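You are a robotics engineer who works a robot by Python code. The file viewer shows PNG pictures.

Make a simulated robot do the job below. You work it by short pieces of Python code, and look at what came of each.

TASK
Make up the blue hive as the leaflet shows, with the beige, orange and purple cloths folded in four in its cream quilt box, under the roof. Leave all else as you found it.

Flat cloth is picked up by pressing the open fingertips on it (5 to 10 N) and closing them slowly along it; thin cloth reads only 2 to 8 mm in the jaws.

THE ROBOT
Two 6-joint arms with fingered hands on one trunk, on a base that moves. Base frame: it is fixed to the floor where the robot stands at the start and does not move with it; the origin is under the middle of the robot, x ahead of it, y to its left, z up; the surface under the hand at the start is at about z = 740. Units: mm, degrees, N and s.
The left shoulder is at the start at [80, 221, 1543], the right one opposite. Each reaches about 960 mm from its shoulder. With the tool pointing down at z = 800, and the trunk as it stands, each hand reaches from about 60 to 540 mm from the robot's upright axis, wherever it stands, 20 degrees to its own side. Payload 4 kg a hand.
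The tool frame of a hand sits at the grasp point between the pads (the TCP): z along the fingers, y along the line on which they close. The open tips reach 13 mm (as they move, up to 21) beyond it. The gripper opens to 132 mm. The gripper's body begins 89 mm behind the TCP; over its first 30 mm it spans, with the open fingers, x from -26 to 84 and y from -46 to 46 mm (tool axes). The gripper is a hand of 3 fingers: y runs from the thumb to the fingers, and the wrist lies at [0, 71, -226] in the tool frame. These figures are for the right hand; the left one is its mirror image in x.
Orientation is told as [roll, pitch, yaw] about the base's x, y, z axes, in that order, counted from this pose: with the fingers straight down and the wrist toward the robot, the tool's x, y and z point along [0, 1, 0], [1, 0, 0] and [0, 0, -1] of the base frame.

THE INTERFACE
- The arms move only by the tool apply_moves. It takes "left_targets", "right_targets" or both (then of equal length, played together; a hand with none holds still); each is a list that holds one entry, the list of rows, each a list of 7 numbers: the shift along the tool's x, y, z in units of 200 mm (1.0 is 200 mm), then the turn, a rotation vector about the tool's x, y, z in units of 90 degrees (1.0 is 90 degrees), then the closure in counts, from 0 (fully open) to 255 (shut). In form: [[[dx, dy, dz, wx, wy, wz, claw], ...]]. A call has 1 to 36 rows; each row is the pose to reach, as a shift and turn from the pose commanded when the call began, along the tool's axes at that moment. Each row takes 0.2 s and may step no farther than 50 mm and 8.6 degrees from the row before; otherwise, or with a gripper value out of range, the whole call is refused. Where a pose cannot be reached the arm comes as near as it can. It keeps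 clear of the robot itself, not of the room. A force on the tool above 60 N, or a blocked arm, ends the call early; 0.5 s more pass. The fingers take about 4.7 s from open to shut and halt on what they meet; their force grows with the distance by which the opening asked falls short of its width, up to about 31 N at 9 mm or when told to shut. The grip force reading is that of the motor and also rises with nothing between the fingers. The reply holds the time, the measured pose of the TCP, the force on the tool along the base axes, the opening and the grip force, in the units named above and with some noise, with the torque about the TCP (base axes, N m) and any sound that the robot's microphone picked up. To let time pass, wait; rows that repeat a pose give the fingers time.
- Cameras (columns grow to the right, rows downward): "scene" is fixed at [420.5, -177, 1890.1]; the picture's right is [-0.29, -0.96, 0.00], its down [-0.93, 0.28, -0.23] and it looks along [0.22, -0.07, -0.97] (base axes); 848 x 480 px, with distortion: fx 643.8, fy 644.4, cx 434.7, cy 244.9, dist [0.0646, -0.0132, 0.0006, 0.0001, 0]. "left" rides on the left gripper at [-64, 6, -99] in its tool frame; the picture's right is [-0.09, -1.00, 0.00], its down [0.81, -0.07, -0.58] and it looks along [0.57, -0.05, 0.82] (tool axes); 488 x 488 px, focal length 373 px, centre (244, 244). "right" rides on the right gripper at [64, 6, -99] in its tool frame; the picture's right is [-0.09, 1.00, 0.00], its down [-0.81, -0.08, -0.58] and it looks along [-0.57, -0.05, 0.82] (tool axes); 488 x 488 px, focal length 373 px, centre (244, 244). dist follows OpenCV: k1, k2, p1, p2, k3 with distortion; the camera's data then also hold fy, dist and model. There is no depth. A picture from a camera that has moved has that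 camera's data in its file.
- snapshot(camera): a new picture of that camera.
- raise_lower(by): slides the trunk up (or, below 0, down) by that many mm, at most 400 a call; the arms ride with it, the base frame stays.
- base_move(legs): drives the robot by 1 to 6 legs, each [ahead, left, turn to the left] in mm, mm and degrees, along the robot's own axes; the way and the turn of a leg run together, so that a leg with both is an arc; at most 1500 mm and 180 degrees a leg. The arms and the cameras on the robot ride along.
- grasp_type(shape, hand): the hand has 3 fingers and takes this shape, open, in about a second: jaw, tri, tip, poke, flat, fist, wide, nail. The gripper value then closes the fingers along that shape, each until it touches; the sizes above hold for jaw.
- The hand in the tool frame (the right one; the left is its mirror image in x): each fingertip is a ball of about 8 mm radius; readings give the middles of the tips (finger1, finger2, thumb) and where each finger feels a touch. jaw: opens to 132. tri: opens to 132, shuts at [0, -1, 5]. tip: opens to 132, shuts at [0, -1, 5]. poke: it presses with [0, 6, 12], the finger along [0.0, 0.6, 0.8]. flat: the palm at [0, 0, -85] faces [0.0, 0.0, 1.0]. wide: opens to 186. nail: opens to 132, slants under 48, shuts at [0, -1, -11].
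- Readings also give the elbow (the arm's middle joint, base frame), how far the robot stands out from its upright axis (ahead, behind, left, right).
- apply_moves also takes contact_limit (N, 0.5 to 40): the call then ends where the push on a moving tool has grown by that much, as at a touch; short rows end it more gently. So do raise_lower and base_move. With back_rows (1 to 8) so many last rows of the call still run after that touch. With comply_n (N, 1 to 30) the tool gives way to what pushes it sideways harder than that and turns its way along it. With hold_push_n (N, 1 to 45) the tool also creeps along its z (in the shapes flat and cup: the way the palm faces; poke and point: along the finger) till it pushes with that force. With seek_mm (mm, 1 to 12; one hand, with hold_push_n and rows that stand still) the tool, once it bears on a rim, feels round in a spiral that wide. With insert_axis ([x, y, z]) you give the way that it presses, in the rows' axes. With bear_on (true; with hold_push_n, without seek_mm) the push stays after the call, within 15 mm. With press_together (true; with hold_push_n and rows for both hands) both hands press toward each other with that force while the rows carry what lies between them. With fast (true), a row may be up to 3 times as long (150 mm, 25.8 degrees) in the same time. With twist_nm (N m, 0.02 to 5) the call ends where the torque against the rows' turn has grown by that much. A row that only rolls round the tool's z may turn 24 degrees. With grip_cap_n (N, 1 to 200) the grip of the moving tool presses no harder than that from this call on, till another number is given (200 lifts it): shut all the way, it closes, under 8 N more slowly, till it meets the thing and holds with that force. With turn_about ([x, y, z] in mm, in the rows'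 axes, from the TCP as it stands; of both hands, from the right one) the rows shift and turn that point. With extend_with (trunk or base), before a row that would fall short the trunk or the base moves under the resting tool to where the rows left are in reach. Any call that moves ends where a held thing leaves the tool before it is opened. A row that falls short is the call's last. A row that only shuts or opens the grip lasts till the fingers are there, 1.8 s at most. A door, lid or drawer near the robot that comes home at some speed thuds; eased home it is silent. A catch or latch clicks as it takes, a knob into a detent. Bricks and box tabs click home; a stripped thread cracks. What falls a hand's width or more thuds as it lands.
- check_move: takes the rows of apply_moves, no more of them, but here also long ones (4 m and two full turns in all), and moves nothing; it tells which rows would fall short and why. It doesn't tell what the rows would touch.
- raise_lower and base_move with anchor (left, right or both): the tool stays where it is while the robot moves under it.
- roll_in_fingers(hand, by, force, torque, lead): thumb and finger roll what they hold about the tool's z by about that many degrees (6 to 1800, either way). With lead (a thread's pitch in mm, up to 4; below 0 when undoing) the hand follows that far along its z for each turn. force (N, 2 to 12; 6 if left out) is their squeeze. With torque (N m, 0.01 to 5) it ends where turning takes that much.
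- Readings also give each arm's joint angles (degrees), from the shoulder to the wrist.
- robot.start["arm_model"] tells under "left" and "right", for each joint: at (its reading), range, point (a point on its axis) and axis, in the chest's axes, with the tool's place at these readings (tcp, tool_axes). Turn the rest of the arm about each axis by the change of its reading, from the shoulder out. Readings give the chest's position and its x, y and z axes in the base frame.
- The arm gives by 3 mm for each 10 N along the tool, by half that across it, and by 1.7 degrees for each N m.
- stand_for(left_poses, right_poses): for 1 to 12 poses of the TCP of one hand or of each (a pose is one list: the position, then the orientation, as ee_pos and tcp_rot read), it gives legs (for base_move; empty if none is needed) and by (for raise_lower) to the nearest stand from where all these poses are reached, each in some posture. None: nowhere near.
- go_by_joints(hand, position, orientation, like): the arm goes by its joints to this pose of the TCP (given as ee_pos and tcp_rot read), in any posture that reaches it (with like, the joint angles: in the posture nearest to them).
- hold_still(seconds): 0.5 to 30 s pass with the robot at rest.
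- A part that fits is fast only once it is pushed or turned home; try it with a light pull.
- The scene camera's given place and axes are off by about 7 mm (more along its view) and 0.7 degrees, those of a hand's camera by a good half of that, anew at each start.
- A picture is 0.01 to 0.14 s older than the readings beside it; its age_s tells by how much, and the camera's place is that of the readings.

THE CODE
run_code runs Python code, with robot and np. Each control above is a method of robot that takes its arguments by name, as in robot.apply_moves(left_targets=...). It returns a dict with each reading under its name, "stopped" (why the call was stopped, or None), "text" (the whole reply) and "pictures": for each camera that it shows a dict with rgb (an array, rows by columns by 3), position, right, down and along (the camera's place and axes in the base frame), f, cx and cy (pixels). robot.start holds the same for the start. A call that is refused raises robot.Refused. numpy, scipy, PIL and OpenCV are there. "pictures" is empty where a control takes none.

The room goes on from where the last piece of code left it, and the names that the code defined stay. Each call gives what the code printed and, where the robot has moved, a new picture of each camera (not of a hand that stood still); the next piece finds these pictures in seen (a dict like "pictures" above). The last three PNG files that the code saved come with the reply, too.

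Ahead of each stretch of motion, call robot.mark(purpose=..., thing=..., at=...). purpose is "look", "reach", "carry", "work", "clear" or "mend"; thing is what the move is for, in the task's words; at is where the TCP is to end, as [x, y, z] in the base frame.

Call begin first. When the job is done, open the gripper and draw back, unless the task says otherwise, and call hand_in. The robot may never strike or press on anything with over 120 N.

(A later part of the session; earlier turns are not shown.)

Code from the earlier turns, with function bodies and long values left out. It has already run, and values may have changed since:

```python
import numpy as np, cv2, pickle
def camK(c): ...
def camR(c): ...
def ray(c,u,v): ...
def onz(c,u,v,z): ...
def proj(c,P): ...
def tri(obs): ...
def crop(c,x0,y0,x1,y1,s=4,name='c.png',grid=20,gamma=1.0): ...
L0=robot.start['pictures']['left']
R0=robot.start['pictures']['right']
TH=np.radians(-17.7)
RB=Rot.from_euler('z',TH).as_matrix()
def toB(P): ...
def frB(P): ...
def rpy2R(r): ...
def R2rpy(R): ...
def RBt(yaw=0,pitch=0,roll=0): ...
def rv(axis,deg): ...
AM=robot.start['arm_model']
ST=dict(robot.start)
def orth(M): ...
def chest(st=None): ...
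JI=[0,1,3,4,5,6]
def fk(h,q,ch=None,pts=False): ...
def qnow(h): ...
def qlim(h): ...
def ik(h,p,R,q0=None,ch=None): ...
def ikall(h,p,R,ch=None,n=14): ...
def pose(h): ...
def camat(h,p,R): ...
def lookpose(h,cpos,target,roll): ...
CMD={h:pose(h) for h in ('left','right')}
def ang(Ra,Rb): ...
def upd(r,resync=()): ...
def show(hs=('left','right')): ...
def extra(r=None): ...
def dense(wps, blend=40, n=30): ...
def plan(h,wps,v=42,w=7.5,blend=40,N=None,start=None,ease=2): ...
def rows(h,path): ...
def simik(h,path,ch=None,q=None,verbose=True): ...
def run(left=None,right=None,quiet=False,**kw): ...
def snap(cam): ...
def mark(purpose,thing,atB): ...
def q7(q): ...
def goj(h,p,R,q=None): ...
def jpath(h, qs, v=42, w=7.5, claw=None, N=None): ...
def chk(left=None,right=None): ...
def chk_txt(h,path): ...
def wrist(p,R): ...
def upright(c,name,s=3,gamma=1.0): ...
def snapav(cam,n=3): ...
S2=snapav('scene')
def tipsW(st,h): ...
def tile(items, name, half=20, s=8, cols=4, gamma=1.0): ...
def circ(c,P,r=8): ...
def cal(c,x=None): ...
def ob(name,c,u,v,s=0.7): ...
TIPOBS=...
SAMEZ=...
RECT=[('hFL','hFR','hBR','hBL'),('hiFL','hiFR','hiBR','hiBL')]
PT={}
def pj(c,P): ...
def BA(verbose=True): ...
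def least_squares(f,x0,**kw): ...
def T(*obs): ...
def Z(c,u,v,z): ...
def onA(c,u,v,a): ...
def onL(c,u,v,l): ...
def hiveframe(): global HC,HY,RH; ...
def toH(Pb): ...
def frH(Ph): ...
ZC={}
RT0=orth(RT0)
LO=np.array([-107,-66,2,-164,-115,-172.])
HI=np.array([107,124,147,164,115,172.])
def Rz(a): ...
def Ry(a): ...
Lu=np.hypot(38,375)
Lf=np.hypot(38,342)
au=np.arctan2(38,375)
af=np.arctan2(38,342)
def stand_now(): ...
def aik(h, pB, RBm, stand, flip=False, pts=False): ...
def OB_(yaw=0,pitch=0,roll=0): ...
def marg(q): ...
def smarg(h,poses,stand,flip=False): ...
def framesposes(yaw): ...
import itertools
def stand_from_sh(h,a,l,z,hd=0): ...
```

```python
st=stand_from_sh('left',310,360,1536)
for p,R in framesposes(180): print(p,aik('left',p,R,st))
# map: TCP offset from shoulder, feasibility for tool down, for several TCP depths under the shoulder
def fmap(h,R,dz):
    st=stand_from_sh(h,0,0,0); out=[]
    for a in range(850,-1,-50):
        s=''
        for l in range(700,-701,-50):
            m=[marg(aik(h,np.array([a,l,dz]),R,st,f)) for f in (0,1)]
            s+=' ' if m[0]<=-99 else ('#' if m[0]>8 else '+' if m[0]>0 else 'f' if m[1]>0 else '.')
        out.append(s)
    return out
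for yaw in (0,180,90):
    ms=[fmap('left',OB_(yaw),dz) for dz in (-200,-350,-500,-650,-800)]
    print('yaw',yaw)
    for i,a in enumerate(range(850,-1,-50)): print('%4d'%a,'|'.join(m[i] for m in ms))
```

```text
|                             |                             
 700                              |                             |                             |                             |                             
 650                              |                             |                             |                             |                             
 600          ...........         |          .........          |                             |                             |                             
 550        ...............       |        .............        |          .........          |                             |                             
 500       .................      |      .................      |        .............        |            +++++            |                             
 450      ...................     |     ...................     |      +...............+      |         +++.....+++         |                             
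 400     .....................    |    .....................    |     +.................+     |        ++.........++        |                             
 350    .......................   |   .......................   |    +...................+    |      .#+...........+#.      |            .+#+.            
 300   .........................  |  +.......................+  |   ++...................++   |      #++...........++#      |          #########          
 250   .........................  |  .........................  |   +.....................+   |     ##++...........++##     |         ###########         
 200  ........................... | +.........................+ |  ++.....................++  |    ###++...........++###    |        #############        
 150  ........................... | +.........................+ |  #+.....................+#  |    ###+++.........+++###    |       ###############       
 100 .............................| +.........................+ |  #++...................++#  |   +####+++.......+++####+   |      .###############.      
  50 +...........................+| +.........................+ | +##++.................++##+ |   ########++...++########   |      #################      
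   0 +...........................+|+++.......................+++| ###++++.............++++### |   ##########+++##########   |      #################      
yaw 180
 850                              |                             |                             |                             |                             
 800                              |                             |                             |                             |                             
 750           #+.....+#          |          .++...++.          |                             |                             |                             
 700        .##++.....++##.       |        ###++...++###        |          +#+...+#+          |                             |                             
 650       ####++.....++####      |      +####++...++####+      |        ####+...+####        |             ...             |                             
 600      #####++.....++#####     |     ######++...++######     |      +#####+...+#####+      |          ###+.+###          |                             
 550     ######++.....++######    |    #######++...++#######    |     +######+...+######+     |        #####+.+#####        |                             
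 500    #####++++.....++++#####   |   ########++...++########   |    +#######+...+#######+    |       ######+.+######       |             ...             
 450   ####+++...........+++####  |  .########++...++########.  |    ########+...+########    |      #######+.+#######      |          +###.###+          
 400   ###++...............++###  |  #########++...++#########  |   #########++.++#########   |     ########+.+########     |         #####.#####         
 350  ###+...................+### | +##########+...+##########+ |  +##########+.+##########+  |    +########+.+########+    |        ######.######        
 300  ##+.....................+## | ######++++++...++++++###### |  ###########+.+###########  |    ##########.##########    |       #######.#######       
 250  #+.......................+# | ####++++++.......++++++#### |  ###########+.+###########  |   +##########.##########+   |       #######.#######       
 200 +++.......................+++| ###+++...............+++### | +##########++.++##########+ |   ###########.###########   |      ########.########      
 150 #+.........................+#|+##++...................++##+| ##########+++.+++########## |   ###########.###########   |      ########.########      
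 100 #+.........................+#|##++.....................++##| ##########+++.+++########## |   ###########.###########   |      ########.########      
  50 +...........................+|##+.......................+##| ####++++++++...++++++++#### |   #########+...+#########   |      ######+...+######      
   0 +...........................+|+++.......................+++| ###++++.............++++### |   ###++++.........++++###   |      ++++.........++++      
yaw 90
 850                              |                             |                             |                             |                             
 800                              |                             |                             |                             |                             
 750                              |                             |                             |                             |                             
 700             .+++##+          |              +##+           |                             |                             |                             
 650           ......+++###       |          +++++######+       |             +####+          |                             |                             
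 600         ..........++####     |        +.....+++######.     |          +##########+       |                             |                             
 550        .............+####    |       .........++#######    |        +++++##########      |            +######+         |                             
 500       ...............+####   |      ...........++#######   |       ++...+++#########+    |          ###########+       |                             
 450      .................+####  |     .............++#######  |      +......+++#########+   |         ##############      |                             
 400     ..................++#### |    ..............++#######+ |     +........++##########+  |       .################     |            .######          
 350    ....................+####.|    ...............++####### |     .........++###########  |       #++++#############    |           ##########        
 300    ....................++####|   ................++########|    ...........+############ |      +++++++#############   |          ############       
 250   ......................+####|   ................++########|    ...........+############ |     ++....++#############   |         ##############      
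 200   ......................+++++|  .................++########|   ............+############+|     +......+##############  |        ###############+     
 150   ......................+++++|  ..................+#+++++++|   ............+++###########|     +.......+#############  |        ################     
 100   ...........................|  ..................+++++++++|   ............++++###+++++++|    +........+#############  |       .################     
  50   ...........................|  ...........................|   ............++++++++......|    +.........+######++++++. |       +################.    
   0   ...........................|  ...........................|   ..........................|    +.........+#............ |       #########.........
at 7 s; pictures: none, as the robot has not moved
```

```python
ps=[(np.array([a,l,z]),OB_(180)) for a,l,zs in ((535,-73,(905,1085)),(775,-73,(905,1085)),(768,236,(920,1110)),(578,233,(920,1110))) for z in zs]
res=[(smarg('right',ps,stand_from_sh('right',a,l,z)),(a,l,z)) for a,l,z in itertools.product(range(240,421,15),range(-330,-150,15),(1543,))]
res.sort(key=lambda x:-x[0]); print([(round(m,1),s) for m,s in res[:14]])
res=[(smarg('right',ps,stand_from_sh('right',a,l,z)),(a,l,z)) for a,l,z in itertools.product(range(240,421,15),range(-330,-150,15),(1480,))]
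res.sort(key=lambda x:-x[0]); print([(round(m,1),s) for m,s in res[:14]])
st=stand_from_sh('right',335,-205,1543,30); print(st)
for p,R in ps: print(p,aik('right',p,R,st))
print([toB(x) for x in fk('left',qnow('left'),pts=True)[2]])
```

```text
[(np.float64(6.9), (420, -285, 1543)), (np.float64(6.2), (390, -270, 1543)), (np.float64(5.6), (405, -270, 1543)), (np.float64(5.5), (345, -240, 1543)), (np.float64(5.5), (300, -195, 1543)), (np.float64(5.3), (330, -225, 1543)), (np.float64(5.3), (375, -255, 1543)), (np.float64(5.2), (315, -210, 1543)), (np.float64(5.2), (420, -270, 1543)), (np.float64(4.8), (285, -180, 1543)), (np.float64(4.6), (360, -240, 1543)), (np.float64(4.5), (390, -255, 1543)), (np.float64(4.5), (300, -180, 1543)), (np.float64(4.2), (345, -225, 1543))]
[(np.float64(4.1), (255, -210, 1480)), (np.float64(4.1), (240, -195, 1480)), (np.float64(3.6), (270, -225, 1480)), (np.float64(3.5), (360, -300, 1480)), (np.float64(3.4), (300, -255, 1480)), (np.float64(3.4), (285, -240, 1480)), (np.float64(3.2), (375, -300, 1480)), (np.float64(3.2), (345, -285, 1480)), (np.float64(3.0), (255, -195, 1480)), (np.float64(2.6), (240, -180, 1480)), (np.float64(2.5), (390, -300, 1480)), (np.float64(2.5), (330, -270, 1480)), (np.float64(2.4), (315, -270, 1480)), (np.float64(2.4), (270, -210, 1480))]
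(np.float64(150.88784067832273), np.float64(-56.108385763639035), 30, 1543)
[535 -73 905] [ -15.6  -29.7  114.7  -32.4  -59.  -123.9]
[ 535  -73 1085] [ -15.6  -27.3  143.8  -27.4  -86.5 -140.1]
[775 -73 905] [  10.3    1.9   88.   -15.8  -52.6 -154.9]
[ 775  -73 1085] [  10.3    5.9  113.8  -12.6  -81.6 -162.8]
[768 236 920] [ -20.6   34.8   42.8  -37.   -55.7 -114. ]
[ 768  236 1110] [ -20.6   33.3   77.5  -30.   -83.6 -133.3]
[578 233 920] [ -38.5   14.3   74.8  -38.1  -75.7 -106.2]
[ 578  233 1110] [ -38.5   18.5  101.2  -37.4 -100.1 -124.8]
[array([   7.6,  236.7, 1646.4]), array([   7.7,  236.6, 1542.8]), array([ 184.4,  401.4, 1253.5]), array([ 255.5,  468.1, 1316. ]), array([ 360.4,  566.6, 1498.8]), array([ 410.5,  527.7, 1469. ])]
at 7 s; pictures: none, as the robot has not moved
```

```python
def drive(a,l,hd=None,legs=None,**kw):
    s=stand_now(); hd=s[2] if hd is None else hd
    d=Rz(-np.radians(s[2]))[:2,:2]@np.array([a-s[0],l-s[1]]); th=np.radians(hd-s[2])
    if abs(th)>1e-4:
        V=np.array([[np.sin(th),-(1-np.cos(th))],[1-np.cos(th),np.sin(th)]])/th; d=np.linalg.solve(V,d)
    off={h:(pose(h)[1].T@(CMD[h][0]-pose(h)[0]),pose(h)[1].T@CMD[h][1]) for h in CMD}
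    r=robot.base_move(legs=legs or [[float(d[0]),float(d[1]),float(np.degrees(th))]],**kw); upd(r)
    for h in CMD:
        p,R=pose(h); CMD[h]=(p+R@off[h][0],R@off[h][1])
    extra(r); show(); print('stand',np.array(stand_now())); return r
def trunk(by,**kw):
    off={h:(pose(h)[1].T@(CMD[h][0]-pose(h)[0]),pose(h)[1].T@CMD[h][1]) for h in CMD}
    r=robot.raise_lower(by=float(by),**kw); upd(r)
    for h in CMD:
        p,R=pose(h); CMD[h]=(p+R@off[h][0],R@off[h][1])
    extra(r); show(); return r
def sync(h): CMD[h]=pose(h)
def W(a,l,z,yaw=None,claw=None,pitch=0,roll=0): return (frB([a,l,z]),None if yaw is None else RBt(yaw,pitch,roll),claw)
def simp(h,path,stand=None,flip=False,v=True):
    stand=stand or stand_now(); Q=[aik(h,toB(p),RB.T@R,stand,flip) for p,R,c in path]
    if any(q is None for q in Q): print(h,'OUT OF REACH rows',[i for i,q in enumerate(Q) if q is None]); return -99
    Q=np.array(Q); m=min(marg(q) for q in Q)
    if v: print(h,'n',len(Q),'margin',round(m,1),'jump',np.abs(np.diff(Q,axis=0)).max().round(0) if len(Q)>1 else 0,'min',Q.min(0),'max',Q.max(0))
    return m
sync('left')
mark('reach','yellow frame',(583,-73,1020))
drive(160,-18)
q=aik('right',np.array([600,-73,1030.]),OB_(180.3),stand_now()); print(q)
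path=jpath('right',[q],claw=190); simp('right',path); print([toB(p).round().tolist() for p,R,c in path]); chk(right=path)
```

```text
left B [ 749.3  491.6 1425.3] rpyB [-78.5 -27.   86. ] F_B [0.5 3.4 2.2] T_B [-0.02, 0.35, -0.48] w 132.0 gf 0.1 q [  25.4   34.1  107.6   67.2 -104.3   35.7] err [0. 0. 0.] 0.0
right B [ 736.1 -385.9  909. ] rpyB [ 0.1  0.2 17.7] F_B [ 0.3 -0.2  0.5] T_B [0.04, 0.02, -0.02] w 132.0 gf 0.1 q [  36.    23.2   60.1  -24.7 -115.3  -40.3] err [0.1 1.  0.1] 0.1
t 10.0 stopped None base [158.1, -63.4, -0.1] chest z 1542.9
stand [ 169.9  -12.3   17.6 1542.9]
[ -12.8  -19.6  129.2  -19.5  -74.5 -150.7]
right n 25 margin 0.1 jump 5.0 min [ -13.2  -21.2   61.9  -25.2 -114.9 -150.2] max [ 36.2  22.  130.5 -19.9 -74.3 -42.5]
[[737.0, -381.0, 909.0], [740.0, -364.0, 908.0], [744.0, -341.0, 907.0], [746.0, -318.0, 907.0], [746.0, -296.0, 908.0], [744.0, -275.0, 910.0], [741.0, -254.0, 912.0], [736.0, -235.0, 915.0], [730.0, -216.0, 918.0], [723.0, -198.0, 922.0], [714.0, -182.0, 926.0], [706.0, -167.0, 931.0], [696.0, -153.0, 936.0], [686.0, -141.0, 942.0], [675.0, -129.0, 948.0], [665.0, -120.0, 955.0], [654.0, -111.0, 962.0], [644.0, -103.0, 970.0], [634.0, -97.0, 978.0], [624.0, -92.0, 987.0], [615.0, -87.0, 997.0], [606.0, -83.0, 1008.0], [599.0, -80.0, 1019.0], [593.0, -77.0, 1028.0], [591.0, -77.0, 1031.0]]
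every row is in reach
at 10 s; pictures: scene, right, left
```

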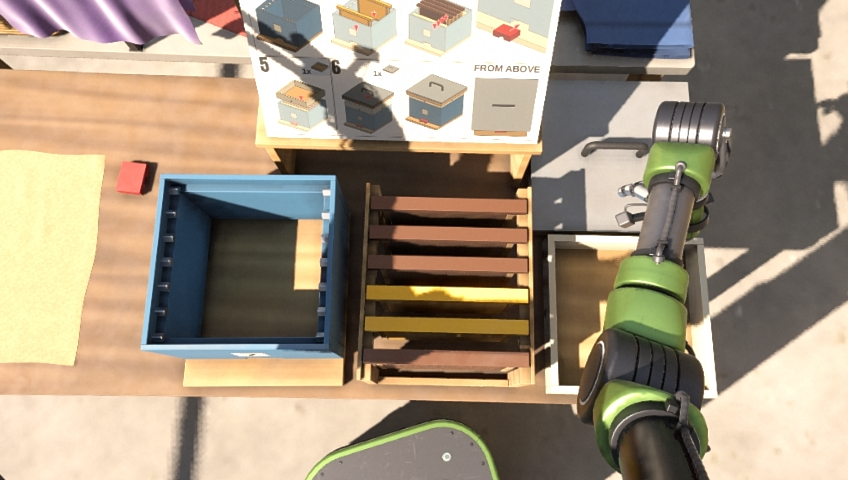

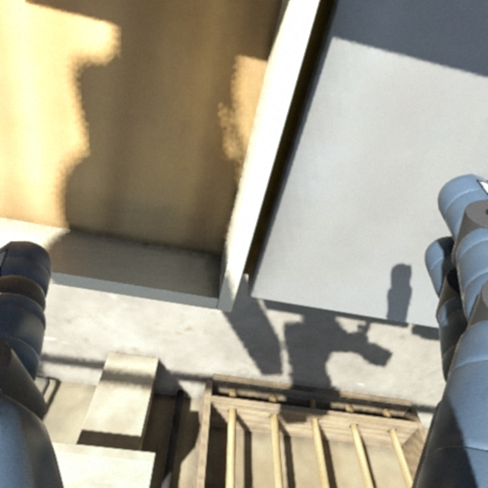

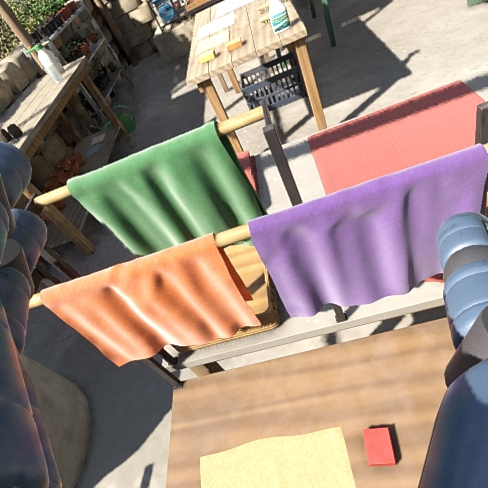

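```python
R1=snapav('right'); L3=snapav('left'); S3=snapav('scene')
BOX={'bench':([477,-500,700],[1068,928,742]),'hive':([537,98,742],[809,372,937]),'rack':([498,-205,742],[812,60,910]),'qbox':([490,-515,742],[760,-245,804]),
 'roof':([770,-520,742],[1065,-225,778]),'handle':([908,-440,778],[930,-310,835]),'rod':([985,255,1185],[1070,915,1215]),'post1':([1052,247,742],[1072,267,1213]),'post2':([1052,905,742],[1072,925,1213]),'table2':([1100,-520,700],[1700,930,770])}
def dist_obs(P,skip=()):
    d={}
    for k,(lo,hi) in BOX.items():
        if k in skip: continue
        e=np.maximum(np.array(lo)-P,P-np.array(hi)); d[k]=np.linalg.norm(np.maximum(e,0))+min(e.max(),0)
    if 'leaf' not in skip:
        e=np.array([max(850-P[0],P[0]-1110),max(-218-P[1],P[1]-232),(-(P[0]-855)*.74+(P[2]-948)*.673)]); d['leaf']=np.linalg.norm(np.maximum(e,0))+min(e.max(),0)
    return d
def spheres(h,pB,Rb,claw,stand=None):
    m=-1 if h=='left' else 1; g=8+66*(1-claw/255); S=[]
    for x,sy in ((12,1),(-12,1),(0,-1)):
        S+=[((x,sy*g,5),9,'tip'),((x,sy*(g+8),-20),11,'fing'),((x,sy*(g*.75+22),-48),12,'fing'),((x,sy*(g*.3+28),-75),12,'fing')]
    S+=[((0,0,-115),44,'palm'),((0,15,-150),50,'palm'),((0,35,-183),52,'palm'),((0,71,-226),68,'wrist'),((70*m,6,-110),22,'cam'),((55*m,30,-150),18,'cam')]
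    out=[(pB+Rb@np.array(p,float),r,n) for p,r,n in S]
    a=aik(h,pB,Rb,stand or stand_now(),pts=True)
    if a is not None:
        s,e,w=a[1]
        out+=[(e+(w-e)*t,r,'fore') for t,r in ((0,72),(.25,62),(.5,52),(.75,58))]+[(s+(e-s)*t,68,'upper') for t in (.4,.7)]
    return out
def clear(h,path,skip=(),stand=None,n=3):
    best={}
    for i,(p,R,c) in enumerate(path):
        for P,r,nm in spheres(h,toB(p),RB.T@R,c,stand):
            for k,d in dist_obs(P,skip).items():
                if d-r<best.get((k,nm),(1e9,))[0]: best[(k,nm)]=(d-r,i)
    o=sorted(best.items(),key=lambda x:x[1][0])[:n]; print(h,'clear',[(k,round(v[0]),v[1]) for k,v in o]); return o[0][1][0]
for qm in ([25,15,85,-28,-108,-75],[22,12,92,-30,-103,-80]):
    path=jpath('right',[qm,q],claw=190); simp('right',path); clear('right',path); print([toB(p).round().tolist() for p,R,c in path[::2]])
```

```text
right n 25 margin 0.0 jump 6.0 min [ -13.2  -21.2   62.   -28.1 -115.  -150.2] max [ 36.2  22.2 130.5 -19.9 -74.3 -42.6]
right clear [(('rack', 'tip'), 43, 12), (('leaf', 'tip'), 65, 5), (('rack', 'fing'), 65, 13)]
[[739.0, -383.0, 911.0], [757.0, -354.0, 928.0], [770.0, -321.0, 950.0], [776.0, -289.0, 974.0], [763.0, -247.0, 975.0], [745.0, -208.0, 975.0], [722.0, -173.0, 977.0], [697.0, -145.0, 981.0], [671.0, -122.0, 987.0], [646.0, -104.0, 996.0], [622.0, -91.0, 1008.0], [601.0, -81.0, 1023.0], [591.0, -77.0, 1031.0]]
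right n 25 margin 0.1 jump 5.0 min [ -13.2  -21.2   62.   -29.8 -114.9 -150.2] max [ 36.2  22.1 130.5 -19.9 -74.3 -42.5]
right clear [(('leaf', 'tip'), 55, 6), (('rack', 'tip'), 61, 13), (('leaf', 'fing'), 64, 5)]
[[739.0, -383.0, 911.0], [759.0, -356.0, 927.0], [776.0, -325.0, 948.0], [784.0, -294.0, 974.0], [782.0, -261.0, 996.0], [762.0, -218.0, 993.0], [737.0, -181.0, 992.0], [710.0, -150.0, 994.0], [682.0, -125.0, 997.0], [653.0, -106.0, 1003.0], [627.0, -92.0, 1012.0], [602.0, -81.0, 1024.0], [591.0, -77.0, 1031.0]]
at 10 s; pictures: none, as the robot has not moved
```

```python
print(ST['chest position'],ST['robot x, y, heading'],ST['chest axes'])
path=jpath('right',[[22,12,92,-30,-103,-80],q],claw=190,w=8.2,v=46)
path[-1]=(path[-1][0],path[-1][1],190)
mark('reach','yellow frame',toB(path[-1][0]))
run(right=path)
R2=snapav('right'); S4=snapav('scene'); print(ST['right_fingertips'])
```

```text
[157.4, -66.4, 1542.9] [158.1, -63.4, -0.1] [[1.0, -0.0001, -0.0022], [0.0001, 1.0, 0.0], [0.0022, 0.0, 1.0]]
  >> right joints allow a turn about the tool's z of: [60.0, -10.0]
right B [ 590.4  -75.4 1031.6] rpyB [   0.2   -0.  -179.7] F_B [ 0.2 -0.2 -0.1] T_B [0.05, 0.02, 0.0] w 33.1 gf 0.1 q [ -13.7  -19.9  129.7  -20.2  -75.  -149.9] err [-0.3  1.2  0.6] 0.2
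t 15.8 stopped None base [158.1, -63.4, -0.1] chest z 1542.9
[[12.3, 24.2, 5.4], [-12.1, 24.2, 6.0], [0.1, -26.0, 4.2]]
at 16 s; pictures: scene, right
```

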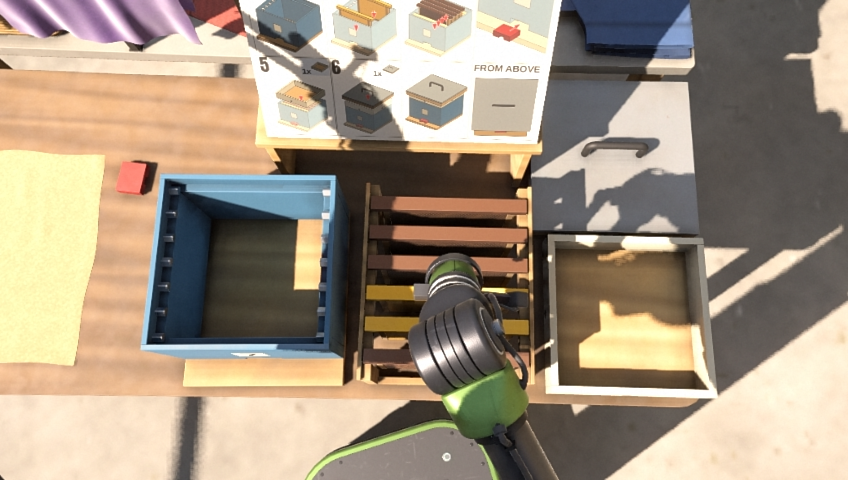

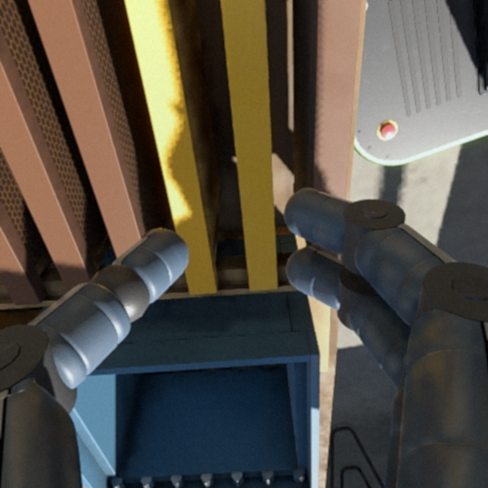

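```python
crop(R2,0,170,400,400,4,'a.png',gamma=.65)
crop(S4,530,210,730,410,6,'b.png',gamma=.8)
def pred(c,names): 
    return [(c,*proj(cal(c),PT[n])[0],n) for n in names]
tile(pred(R2,['hFR','hiFR','f2LF','railF','f1LB'])+[(R1,230,311,'qBR'),(R1,220,298,'qiBR'),(R1,251,296,'roofFR')],'c.png',half=20,s=8,gamma=.6)
```

```text
at 16 s; pictures: a.png, b.png, c.png
```

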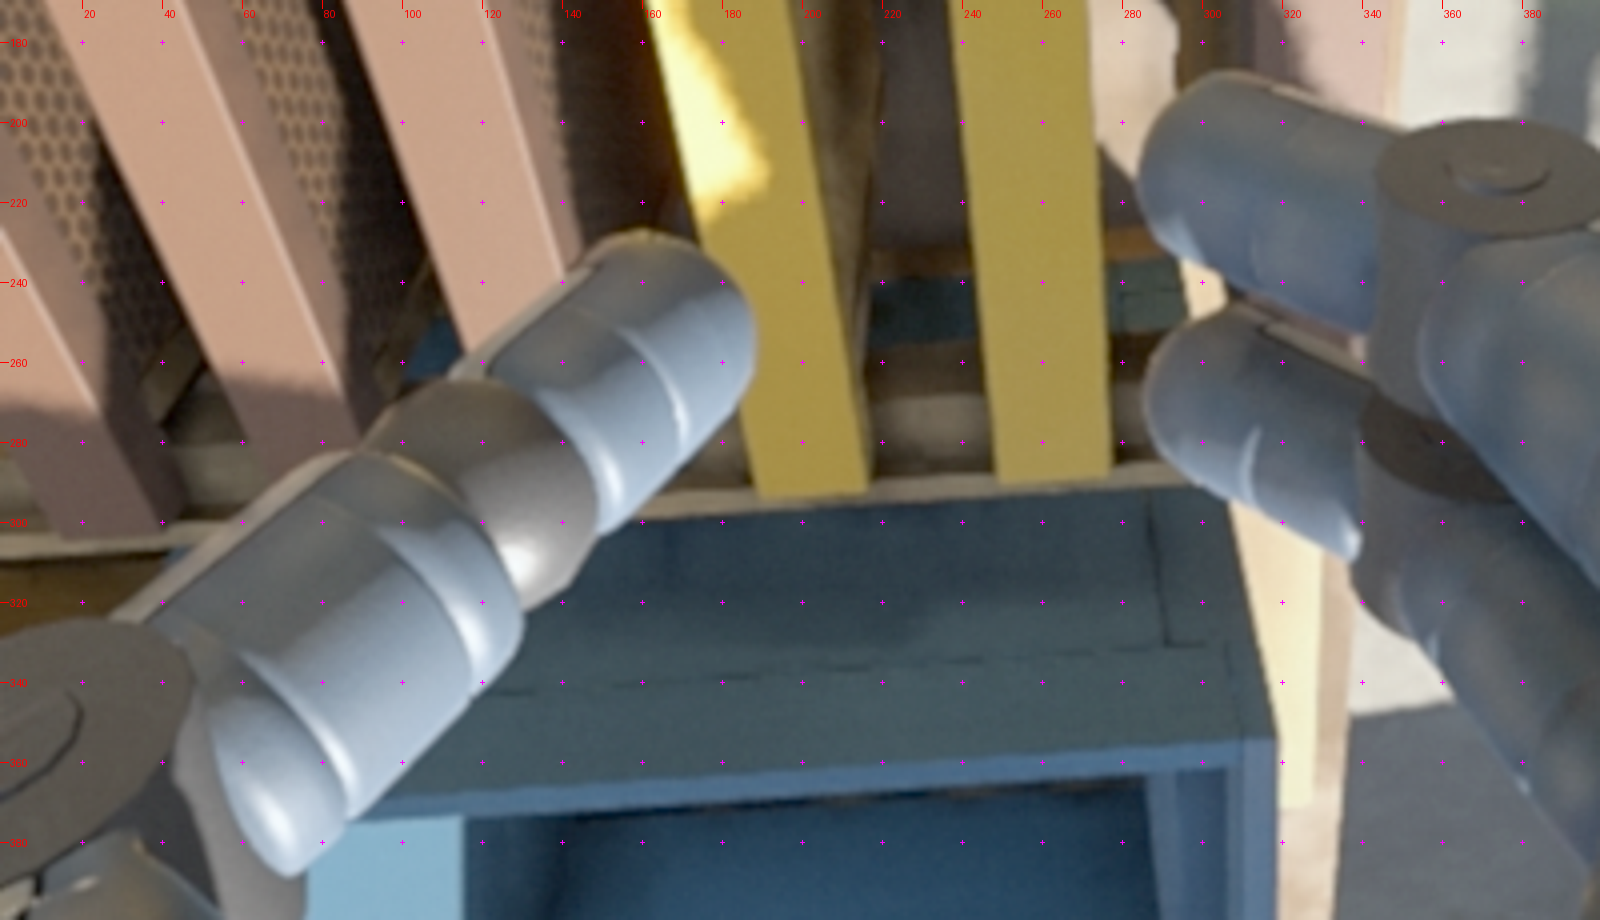

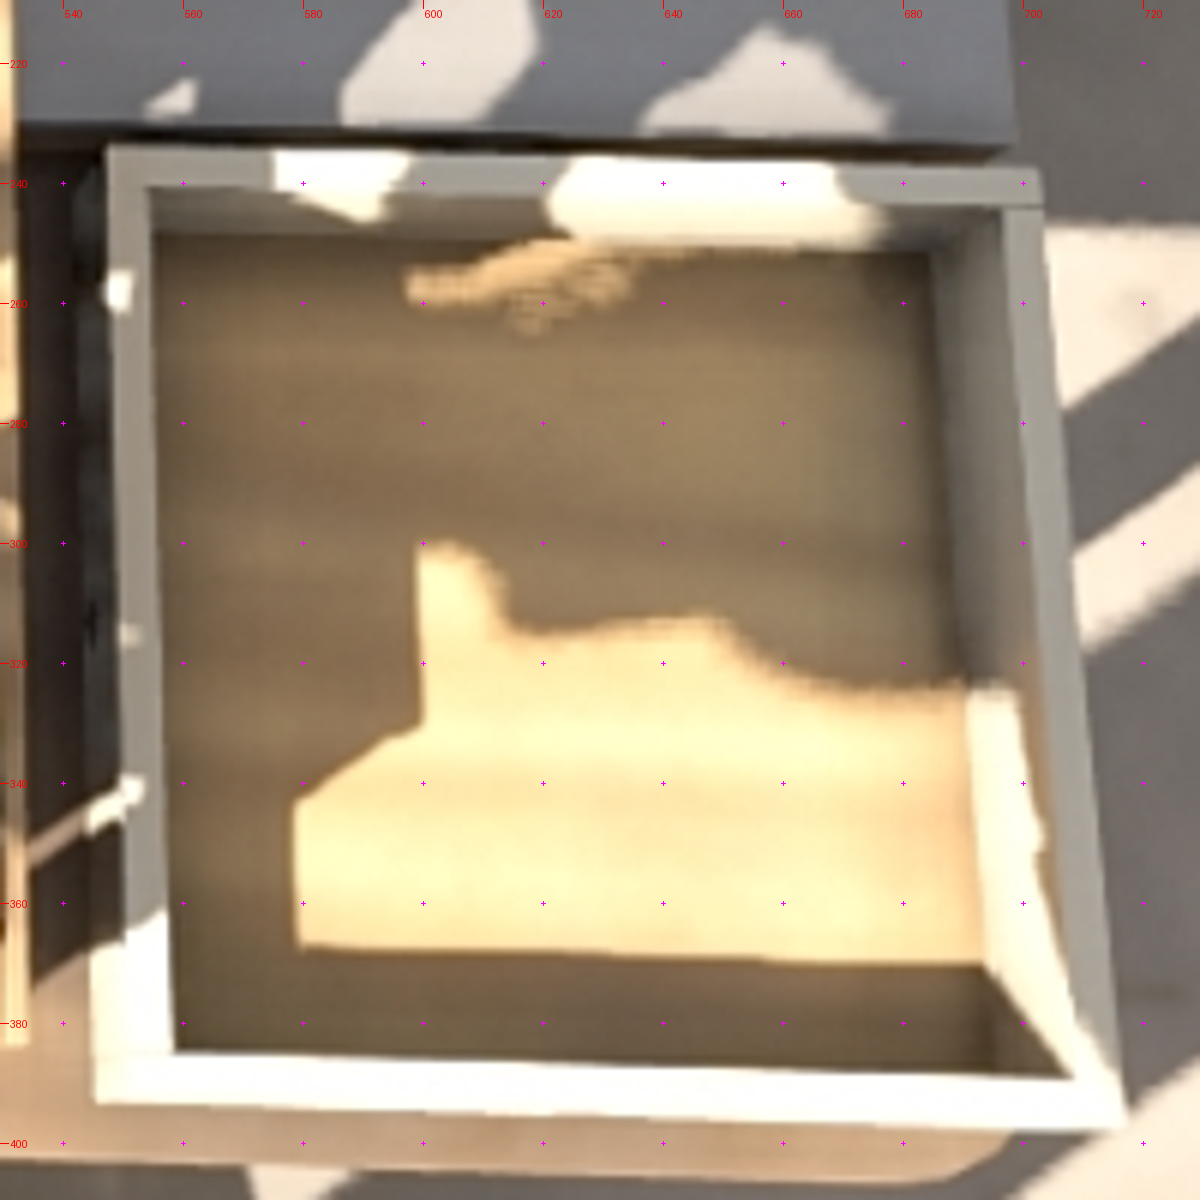

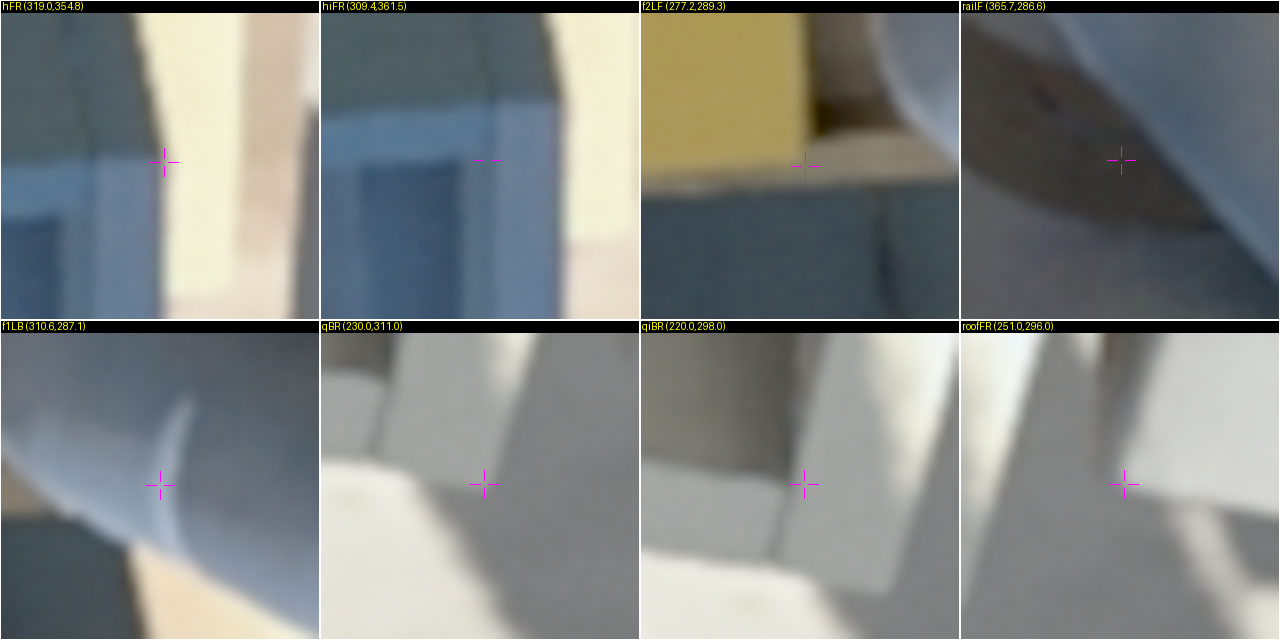

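```python
for n,u,v in [('hFR',318.6,353.9),('hiFR',310.3,361.3),('f2LF',277.5,288),('f2LB',249.3,290.3),('f3LF',216.7,292),('f3LB',189,293.6),('f6LB',15,304),('f6LF',39,303)]: ob(n,R2,u,v)
for n,u,v in [('f2LB',365,316),('f3LF',365.6,299),('f3LB',366.3,284.4)]: ob(n,S2,u,v,.6)
for n,u,v in [('qBL',547.2,233.5),('qBR',703,237.3),('qFL',550.7,393.3),('qiBR',696.7,243.5),('qfBR',684.2,251.5),('roofFR',699.2,233.2)]: ob(n,S4,u,v,.5)
for n,u,v in [('qBR',230.4,311.7),('qiBR',218.2,298),('roofFR',251,296)]: ob(n,R1,u,v)
for n,u,v in [('qBR',418.5,355.5),('qfBR',393,300)]: ob(n,R0,u,v,1.)
TIPOBS+=[(R2,'right',2,162,253.5,2.5),(R2,'right',0,312.5,215.5,2.5),(R2,'right',1,311.5,272,2.5)]
SAMEZ[1]+=['f2LB','f3LF','f3LB']; SAMEZ[5]+=['qBL','qBR','qFL','qiBR']; RECT.append(('qFL','qFR','qBR','qBL'))
BA(); print(); hiveframe()
def toolpt(c,u,v,x):
    h=c['name']; p=np.array(c['st'][h+'_ee_pos']);R=rpy2R(c['st'][h+'_tcp_rot']); o,r=ray(cal(c),u,v); o=R.T@(o-p); r=R.T@r; return o+r*(x-o[0])/r[0]
print('f0 DIP',toolpt(R2,374,211,22),'f0 PIP',toolpt(R2,474,287,23),'thumb IP',toolpt(R2,120,291,0),'thumb MP',toolpt(R2,-5,355,11))
zf=toB(PT['f2LF'])[2]
FR={}
for k,(lb,lf,rb,rf) in {1:((363.2,347.7),(362.3,362.7),(528.5,351.5),(528.8,366.5)),2:((365,316),(364.3,330.3),(528,319.5),(528.2,333.8)),6:((370.8,195.7),(370.2,208.5),(526.2,198.5),(526.3,211.5))}.items():
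    P=np.array([Z(S2,*x,zf) for x in (lb,lf,rb,rf)]); print(k,P.mean(0),P.tolist(), np.degrees(np.arctan2((P[2]+P[3]-P[0]-P[1])[0],(P[0]+P[1]-P[2]-P[3])[1])))
print([Z(R2,u,v,zf) for u,v in [(220.5,0),(265,0),(237,170),(271,170)]])
```

```text
tip left left 0 [ 0.2 -1.9]
  tip left left 1 [-1.   1.1]
  tip left left 2 [0.6 0.8]
  tip right right 0 [ 2.2 -1.1]
  tip right right 1 [1.5 1.2]
  tip right right 2 [-1.4  1.7]
  tip scene left 2 [-2.  0.]
  tip scene left 0 [0.5 0.4]
  tip scene left 2 [ 1.1 -2.5]
  tip scene right 0 [-0.1  1. ]
  tip right right 2 [0.7 1.8]
  tip right right 0 [-1.8 -4. ]
  tip right right 1 [-2.3 -2.5]
cost 33.51688943915337 {'scene': [6.01, -6.68, 7.59, 0.65, 0.6, -0.34], 'left': [-0.4, 0.42, 0.49, 0.11, 0.38, 0.29], 'right': [0.7, -10.19, -4.22, -0.24, 0.42, -0.15]}
hBL [803.6 371.1 936.6]; hBR [808.9 103.4 936.7]; hFL [536.8 366.  936.7]; hFR [542.1  98.2 936.7]; hiBL [795.3 363.2 936.7]; hiBR [799.9 111.1 936.6]; hiFL [544.7 358.6 936.7]; hiFR [549.3 106.4 936.7]; bFL [490.6 366.6 755.5]; bFR [496.5  98.  755.5]; rBL [890.8 520.6 756.1]; rBR [887.5 476.5 756. ]; rFR [830.6 481.6 756. ]; rFL [834.4 525.6 756. ]; beigeBR [906.7 560.  743.7]; flBL [784.  351.4 755.5]; f6LB [784.9  50.1 908.9]; f6LF [764.1  50.1 909. ]; f6RB [ 786.4 -196.9  908.9]; f5LB [737.   50.5 908.9]; f1LB [545.7  50.1 909. ]; f1LF [524.2  49.9 909. ]; f2LF [571.8  50.3 908.9]; railB [810.1  59.6 903.1]; railF [500.4  58.9 903.1]; papBR [ 863.7 -207.6  948.8]; qFR [ 489.6 -516.5  801.9]; qiFR [ 502.4 -504.8  802.1]; handL [ 918.7 -323.   778. ]; purFR [ 985.5  302.8 1003.2]; f2LB [593.9  50.6 909. ]; f3LF [619.8  50.5 908.9]; f3LB [642.1  50.4 908.9]; qBL [ 757.9 -248.8  802.1]; qBR [ 757.5 -516.9  802. ]; qFL [ 489.8 -248.5  802. ]; qiBR [ 745.8 -505.1  802. ]; qfBR [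 744.8 -503.1  751.7]; roofFR [ 775.2 -524.1  772.5]; 
hive [672.9 234.7 936.7] 1.12 266.84615281226127 267.775479003349
f0 DIP [ 22.   37.8 -12.8] f0 PIP [ 23.   47.5 -44.5] thumb IP [  0.  -36.3 -12.6] thumb MP [ 11.  -53.1 -43.8]
1 [535.  -73.  908.9] [[546.1862957652452, 50.74975664557569, 908.9275866563574], [524.169922254824, 50.998714487085685, 908.9275866563574], [545.862399692053, -196.76183311377824, 908.9275866563574], [523.8676129728217, -196.794566054448, 908.9275866563574]] -0.07243802150165872
2 [582.9 -73.2 908.9] [[593.635116290883, 50.34622451376547, 908.9275866563574], [572.0783806757063, 50.36489306577583, 908.9275866563574], [593.7251991355306, -196.8719195736142, 908.9275866563574], [572.1778069925821, -196.79228827724447, 908.9275866563574]] 0.021963221147955788
6 [775.  -73.4 908.9] [[785.1609360064256, 50.06593909314571, 908.9275866563574], [763.9166956473812, 50.0917855311912, 908.9275866563574], [786.3223302446916, -197.0445610564714, 908.9275866563574], [764.7437975306472, -196.90921320488545, 908.9275866563574]] 0.2305791719747405
[array([ 594.4, -142.5,  908.9]), array([ 572.5, -140.8,  908.9]), array([594.5, -52. , 908.9]), array([573. , -50.3, 908.9])]
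at 16 s; pictures: none, as the robot has not moved
```

```python
def stand_now():
    x,y,hd=ST['robot x, y, heading']; c=np.array(ST['chest position']); b=toB(c-Rz(np.radians(hd))@np.array([10,0,0])); return (b[0],b[1],hd-np.degrees(TH),c[2])
def hold(h,claw,n=1): return [(CMD[h][0],CMD[h][1],claw)]*n
def tips(h):
    print(h,'tips',ST[h+'_fingertips'],[toB(t).round(1).tolist() for t in tipsW(ST,h)])
sync('right')
mark('reach','yellow frame',(582.2,-73.2,908.5))
path=plan('right',[W(582.2,-73.2,950,180,200),W(582.2,-73.2,908.5,180,200)],v=30,blend=20,ease=2.5)
simp('right',path); run(right=path); tips('right')
R3=snap('right')
```

```text
right n 7 margin 18.6 jump 4.0 min [ -14.9  -21.5  109.9  -24.6  -74.3 -149.8] max [ -13.6  -19.4  128.4  -20.2  -56.  -139.7]
  >> right_touch: [[11.0, 37.3, 0.7], [-12.2, 37.2, 1.2], -]
  >> right joints allow a turn about the tool's z of: [90.0, -20.0]
right B [582.6 -73.3 909.9] rpyB [   0.2   -0.  -179.7] F_B [ 1.2 -0.1  3.8] T_B [-0.01, 0.08, 0.01] w 29.3 gf 0.1 q [ -15.   -21.7  110.6  -24.7  -56.1 -139.8] err [ 0.4 -0.1  1.4] 0.4
t 17.7 stopped None base [158.1, -63.4, -0.1] chest z 1543.0
right tips [[11.8, 22.1, 4.8], [-12.5, 21.3, 5.2], [-0.4, -23.6, 4.4]] [[560.5, -85.3, 905.1], [561.2, -61.0, 904.7], [606.2, -72.8, 905.5]]
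at 18 s; pictures: scene, right
```

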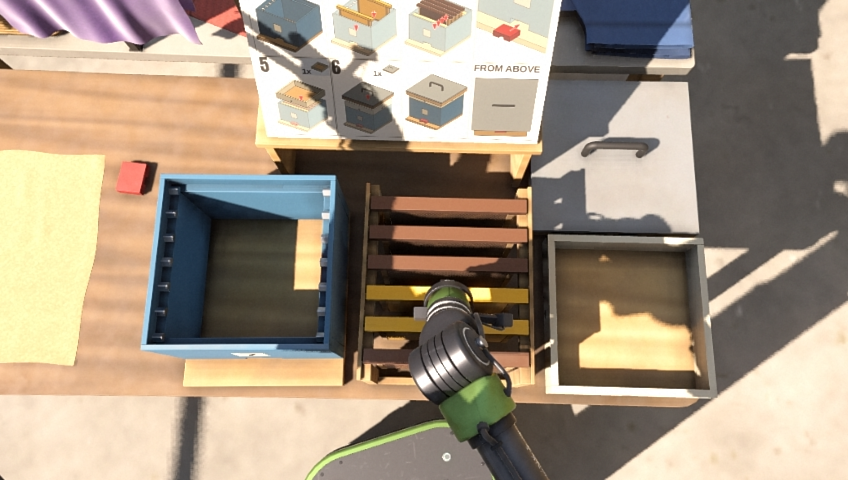

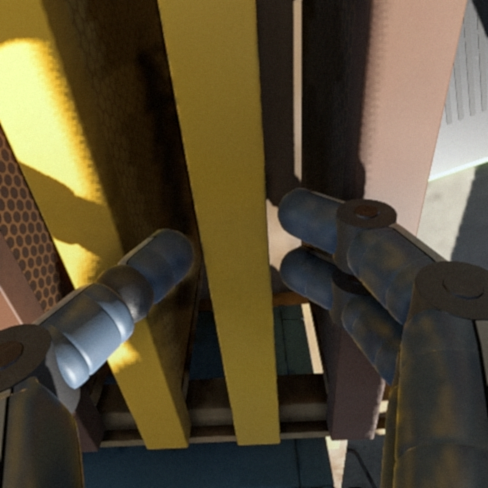

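```python
run(right=hold('right',255,2)); tips('right')
R4=snap('right')
```

```text
>> left_mean force: [1.51, 2.96, 2.57]
  >> right_mean force: [0.75, -0.04, 1.0]
  >> right_touch: [[11.2, 10.9, 5.5], [-11.0, 11.0, 5.6], [-0.1, -11.1, 2.4]]
  >> right joints allow a turn about the tool's z of: [90.0, -20.0]
right B [582.1 -73.5 907.7] rpyB [   0.3   -0.1 -179.7] F_B [ 0.7 -0.1  0.5] T_B [-0.01, 0.08, 0.0] w 17.8 gf 31.3 q [ -15.1  -21.8  110.3  -24.9  -55.9 -139.5] err [-0.1 -0.3 -0.8] 0.4
t 19.7 stopped None base [158.1, -63.4, -0.1] chest z 1542.9
right tips [[11.9, 16.1, 4.7], [-12.5, 15.7, 5.8], [-0.4, -17.2, 3.1]] [[566.1, -85.5, 903.1], [566.3, -61.1, 901.9], [599.3, -73.0, 904.6]]
at 20 s; pictures: scene, right
```

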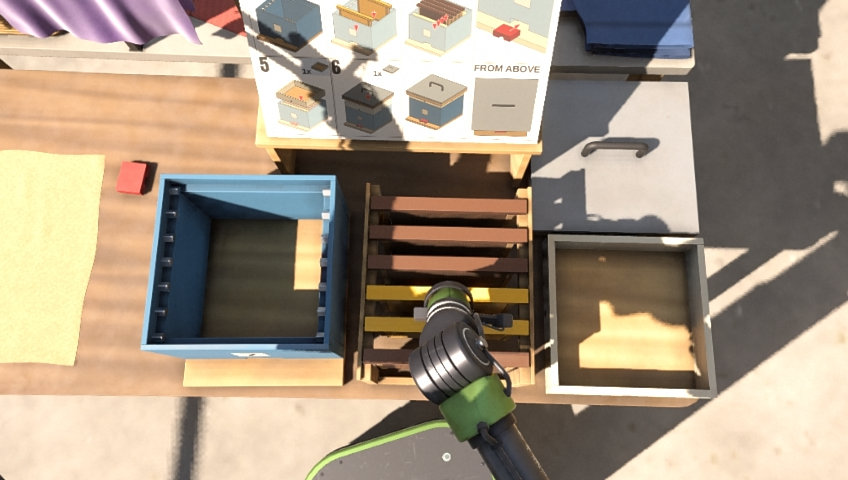

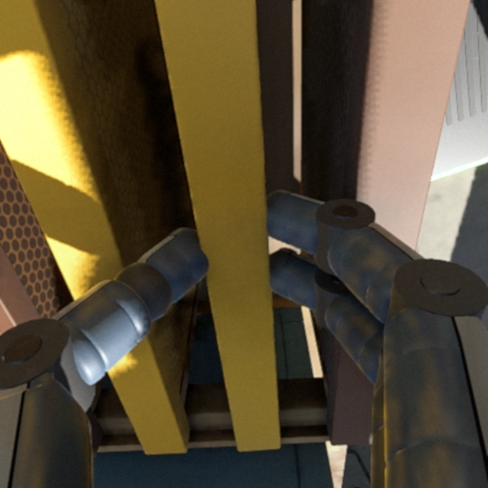

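```python
sync('right')
g0=toB(CMD['right'][0]); R_g=CMD['right'][1]
SL=[-94.5-.3+37.8*k for k in range(6)]
tg=frH([SL[0]-0.8,-0.3,1115]); Rt=rv([0,0,1],HY)@R_g
mark('carry','yellow frame',(tg[0],tg[1],935))
path=plan('right',[(frB([g0[0],g0[1],1115]),R_g,255),(frB(tg),Rt,255)],v=36,blend=38,ease=3)
simp('right',path); run(right=path); tips('right')
R5=snapav('right'); S5=snapav('scene')
crop(S5,120,260,380,400,5,'a.png')
```

```text
right n 17 margin 8.4 jump 7.0 min [ -47.8  -21.5  100.2  -35.8  -99.4 -152.7] max [ -15.    19.8  138.6  -20.5  -57.  -128.4]
  >> right_touch: [[11.7, 11.5, 4.9], [-10.4, 11.7, 4.2], [0.0, -11.3, 3.1]]
  >> right joints allow a turn about the tool's z of: [30.0, -50.0]
right B [ 577.7  231.  1117.5] rpyB [   0.1    0.  -178.7] F_B [ 0.2 -0.4 -4.8] T_B [0.08, 0.04, 0.03] w 17.5 gf 31.4 q [ -48.    19.   102.   -36.1  -98.9 -128.5] err [ 0.4 -1.5  2.5] 0.3
t 24.5 stopped None base [158.1, -63.4, -0.1] chest z 1542.9
right tips [[11.9, 16.1, 4.7], [-12.5, 15.7, 5.8], [-0.4, -17.2, 3.1]] [[561.9, 218.7, 1112.8], [561.7, 243.1, 1111.7], [594.9, 231.8, 1114.4]]
at 24 s; pictures: scene, right, a.png
```

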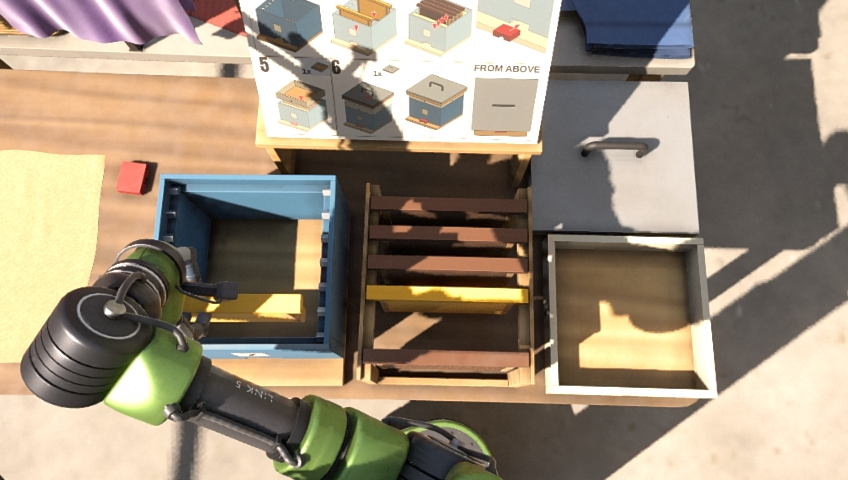

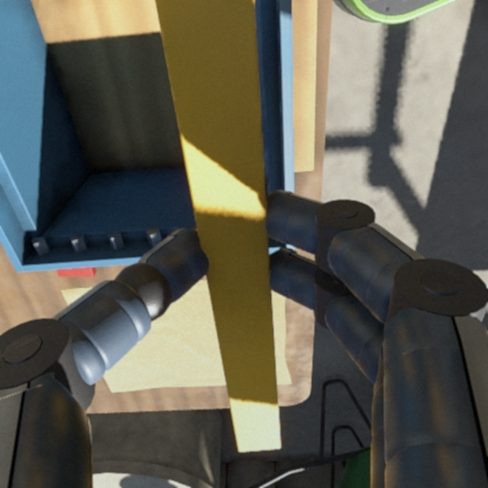

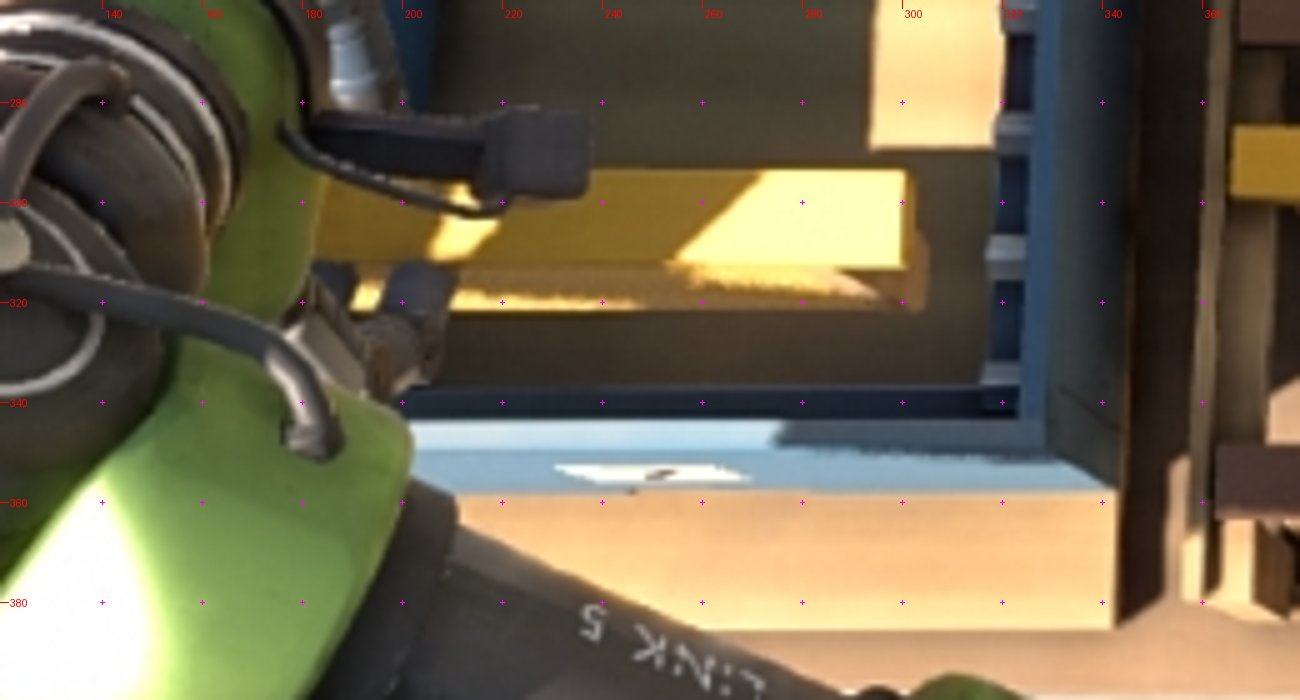

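```python
zt=ST['right_ee_pos'][2]+1.2
print('scene bar right end',toH(Z(S5,300.3,293.3,zt)),toH(Z(S5,300.3,313,zt)))
print('hand bar left end',toH(Z(R5,238.5,452,zt)),toH(Z(R5,281,449,zt)))
for z in (960,975,990,1005): print('bottom front corner',toH(Z(S5,303.5,321.5,z)))
print('tcp',toH(toB(ST['right_ee_pos'])))
tile(pred(R5,['hBL','hiBL','bFL','flBL']),'a.png',half=20,s=8,gamma=.6)
```

```text
scene bar right end [ -84.2 -125.1 1118.7] [-107.8 -126.4 1118.7]
hand bar left end [ -83.6  124.8 1118.7] [-105.8  123.6 1118.7]
bottom front corner [ -97.6 -100.3  960. ]
bottom front corner [ -99.5 -103.2  975. ]
bottom front corner [-101.4 -106.1  990. ]
bottom front corner [-103.3 -108.9 1005. ]
tcp [ -95.2   -1.8 1117.5]
at 24 s; pictures: a.png
```

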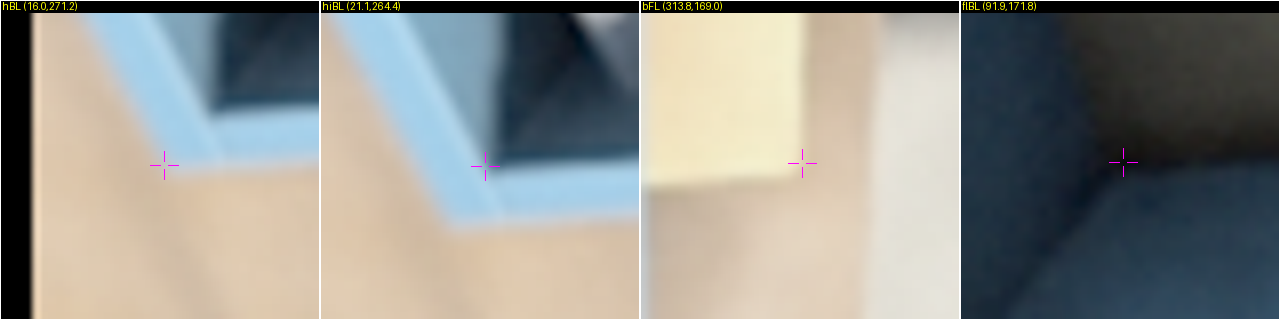

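```python
ob('hBL',R5,16.7,272.7);ob('hiBL',R5,22.2,264.9);ob('bFL',R5,313.3,170.3)
sync('right')
Rt=RBt(180+HY+0.2)
tg=frH([SL[0]-0.3,0.3,975]); tg2=frH([SL[0]-0.3,0.3,940])
mark('carry','yellow frame',tg2)
path=plan('right',[(frB(tg+[0,0,100]),Rt,255),(frB(tg),Rt,255)],v=26,blend=20,ease=2)
run(right=path)
print(toH(toB(ST['right_ee_pos'])))
R6=snapav('right'); S6=snapav('scene')
crop(S6,120,260,380,400,5,'a.png')
```

```text
>> right_touch: [[12.2, 11.3, 4.8], [-11.2, 11.5, 4.4], [0.4, -10.9, 3.5]]
  >> right joints allow a turn about the tool's z of: [60.0, -50.0]
right B [577.7 234.  975.6] rpyB [   0.1    0.  -178.7] F_B [ 0.3 -0.  -5.1] T_B [0.01, 0.06, 0.0] w 17.8 gf 31.0 q [ -48.2   14.5   84.1  -36.2  -80.8 -115.2] err [-0.1  0.9  0.6] 0.1
t 26.8 stopped None base [158.1, -63.4, -0.1] chest z 1542.9
[-95.2   1.2 975.6]
at 27 s; pictures: scene, right, a.png
```

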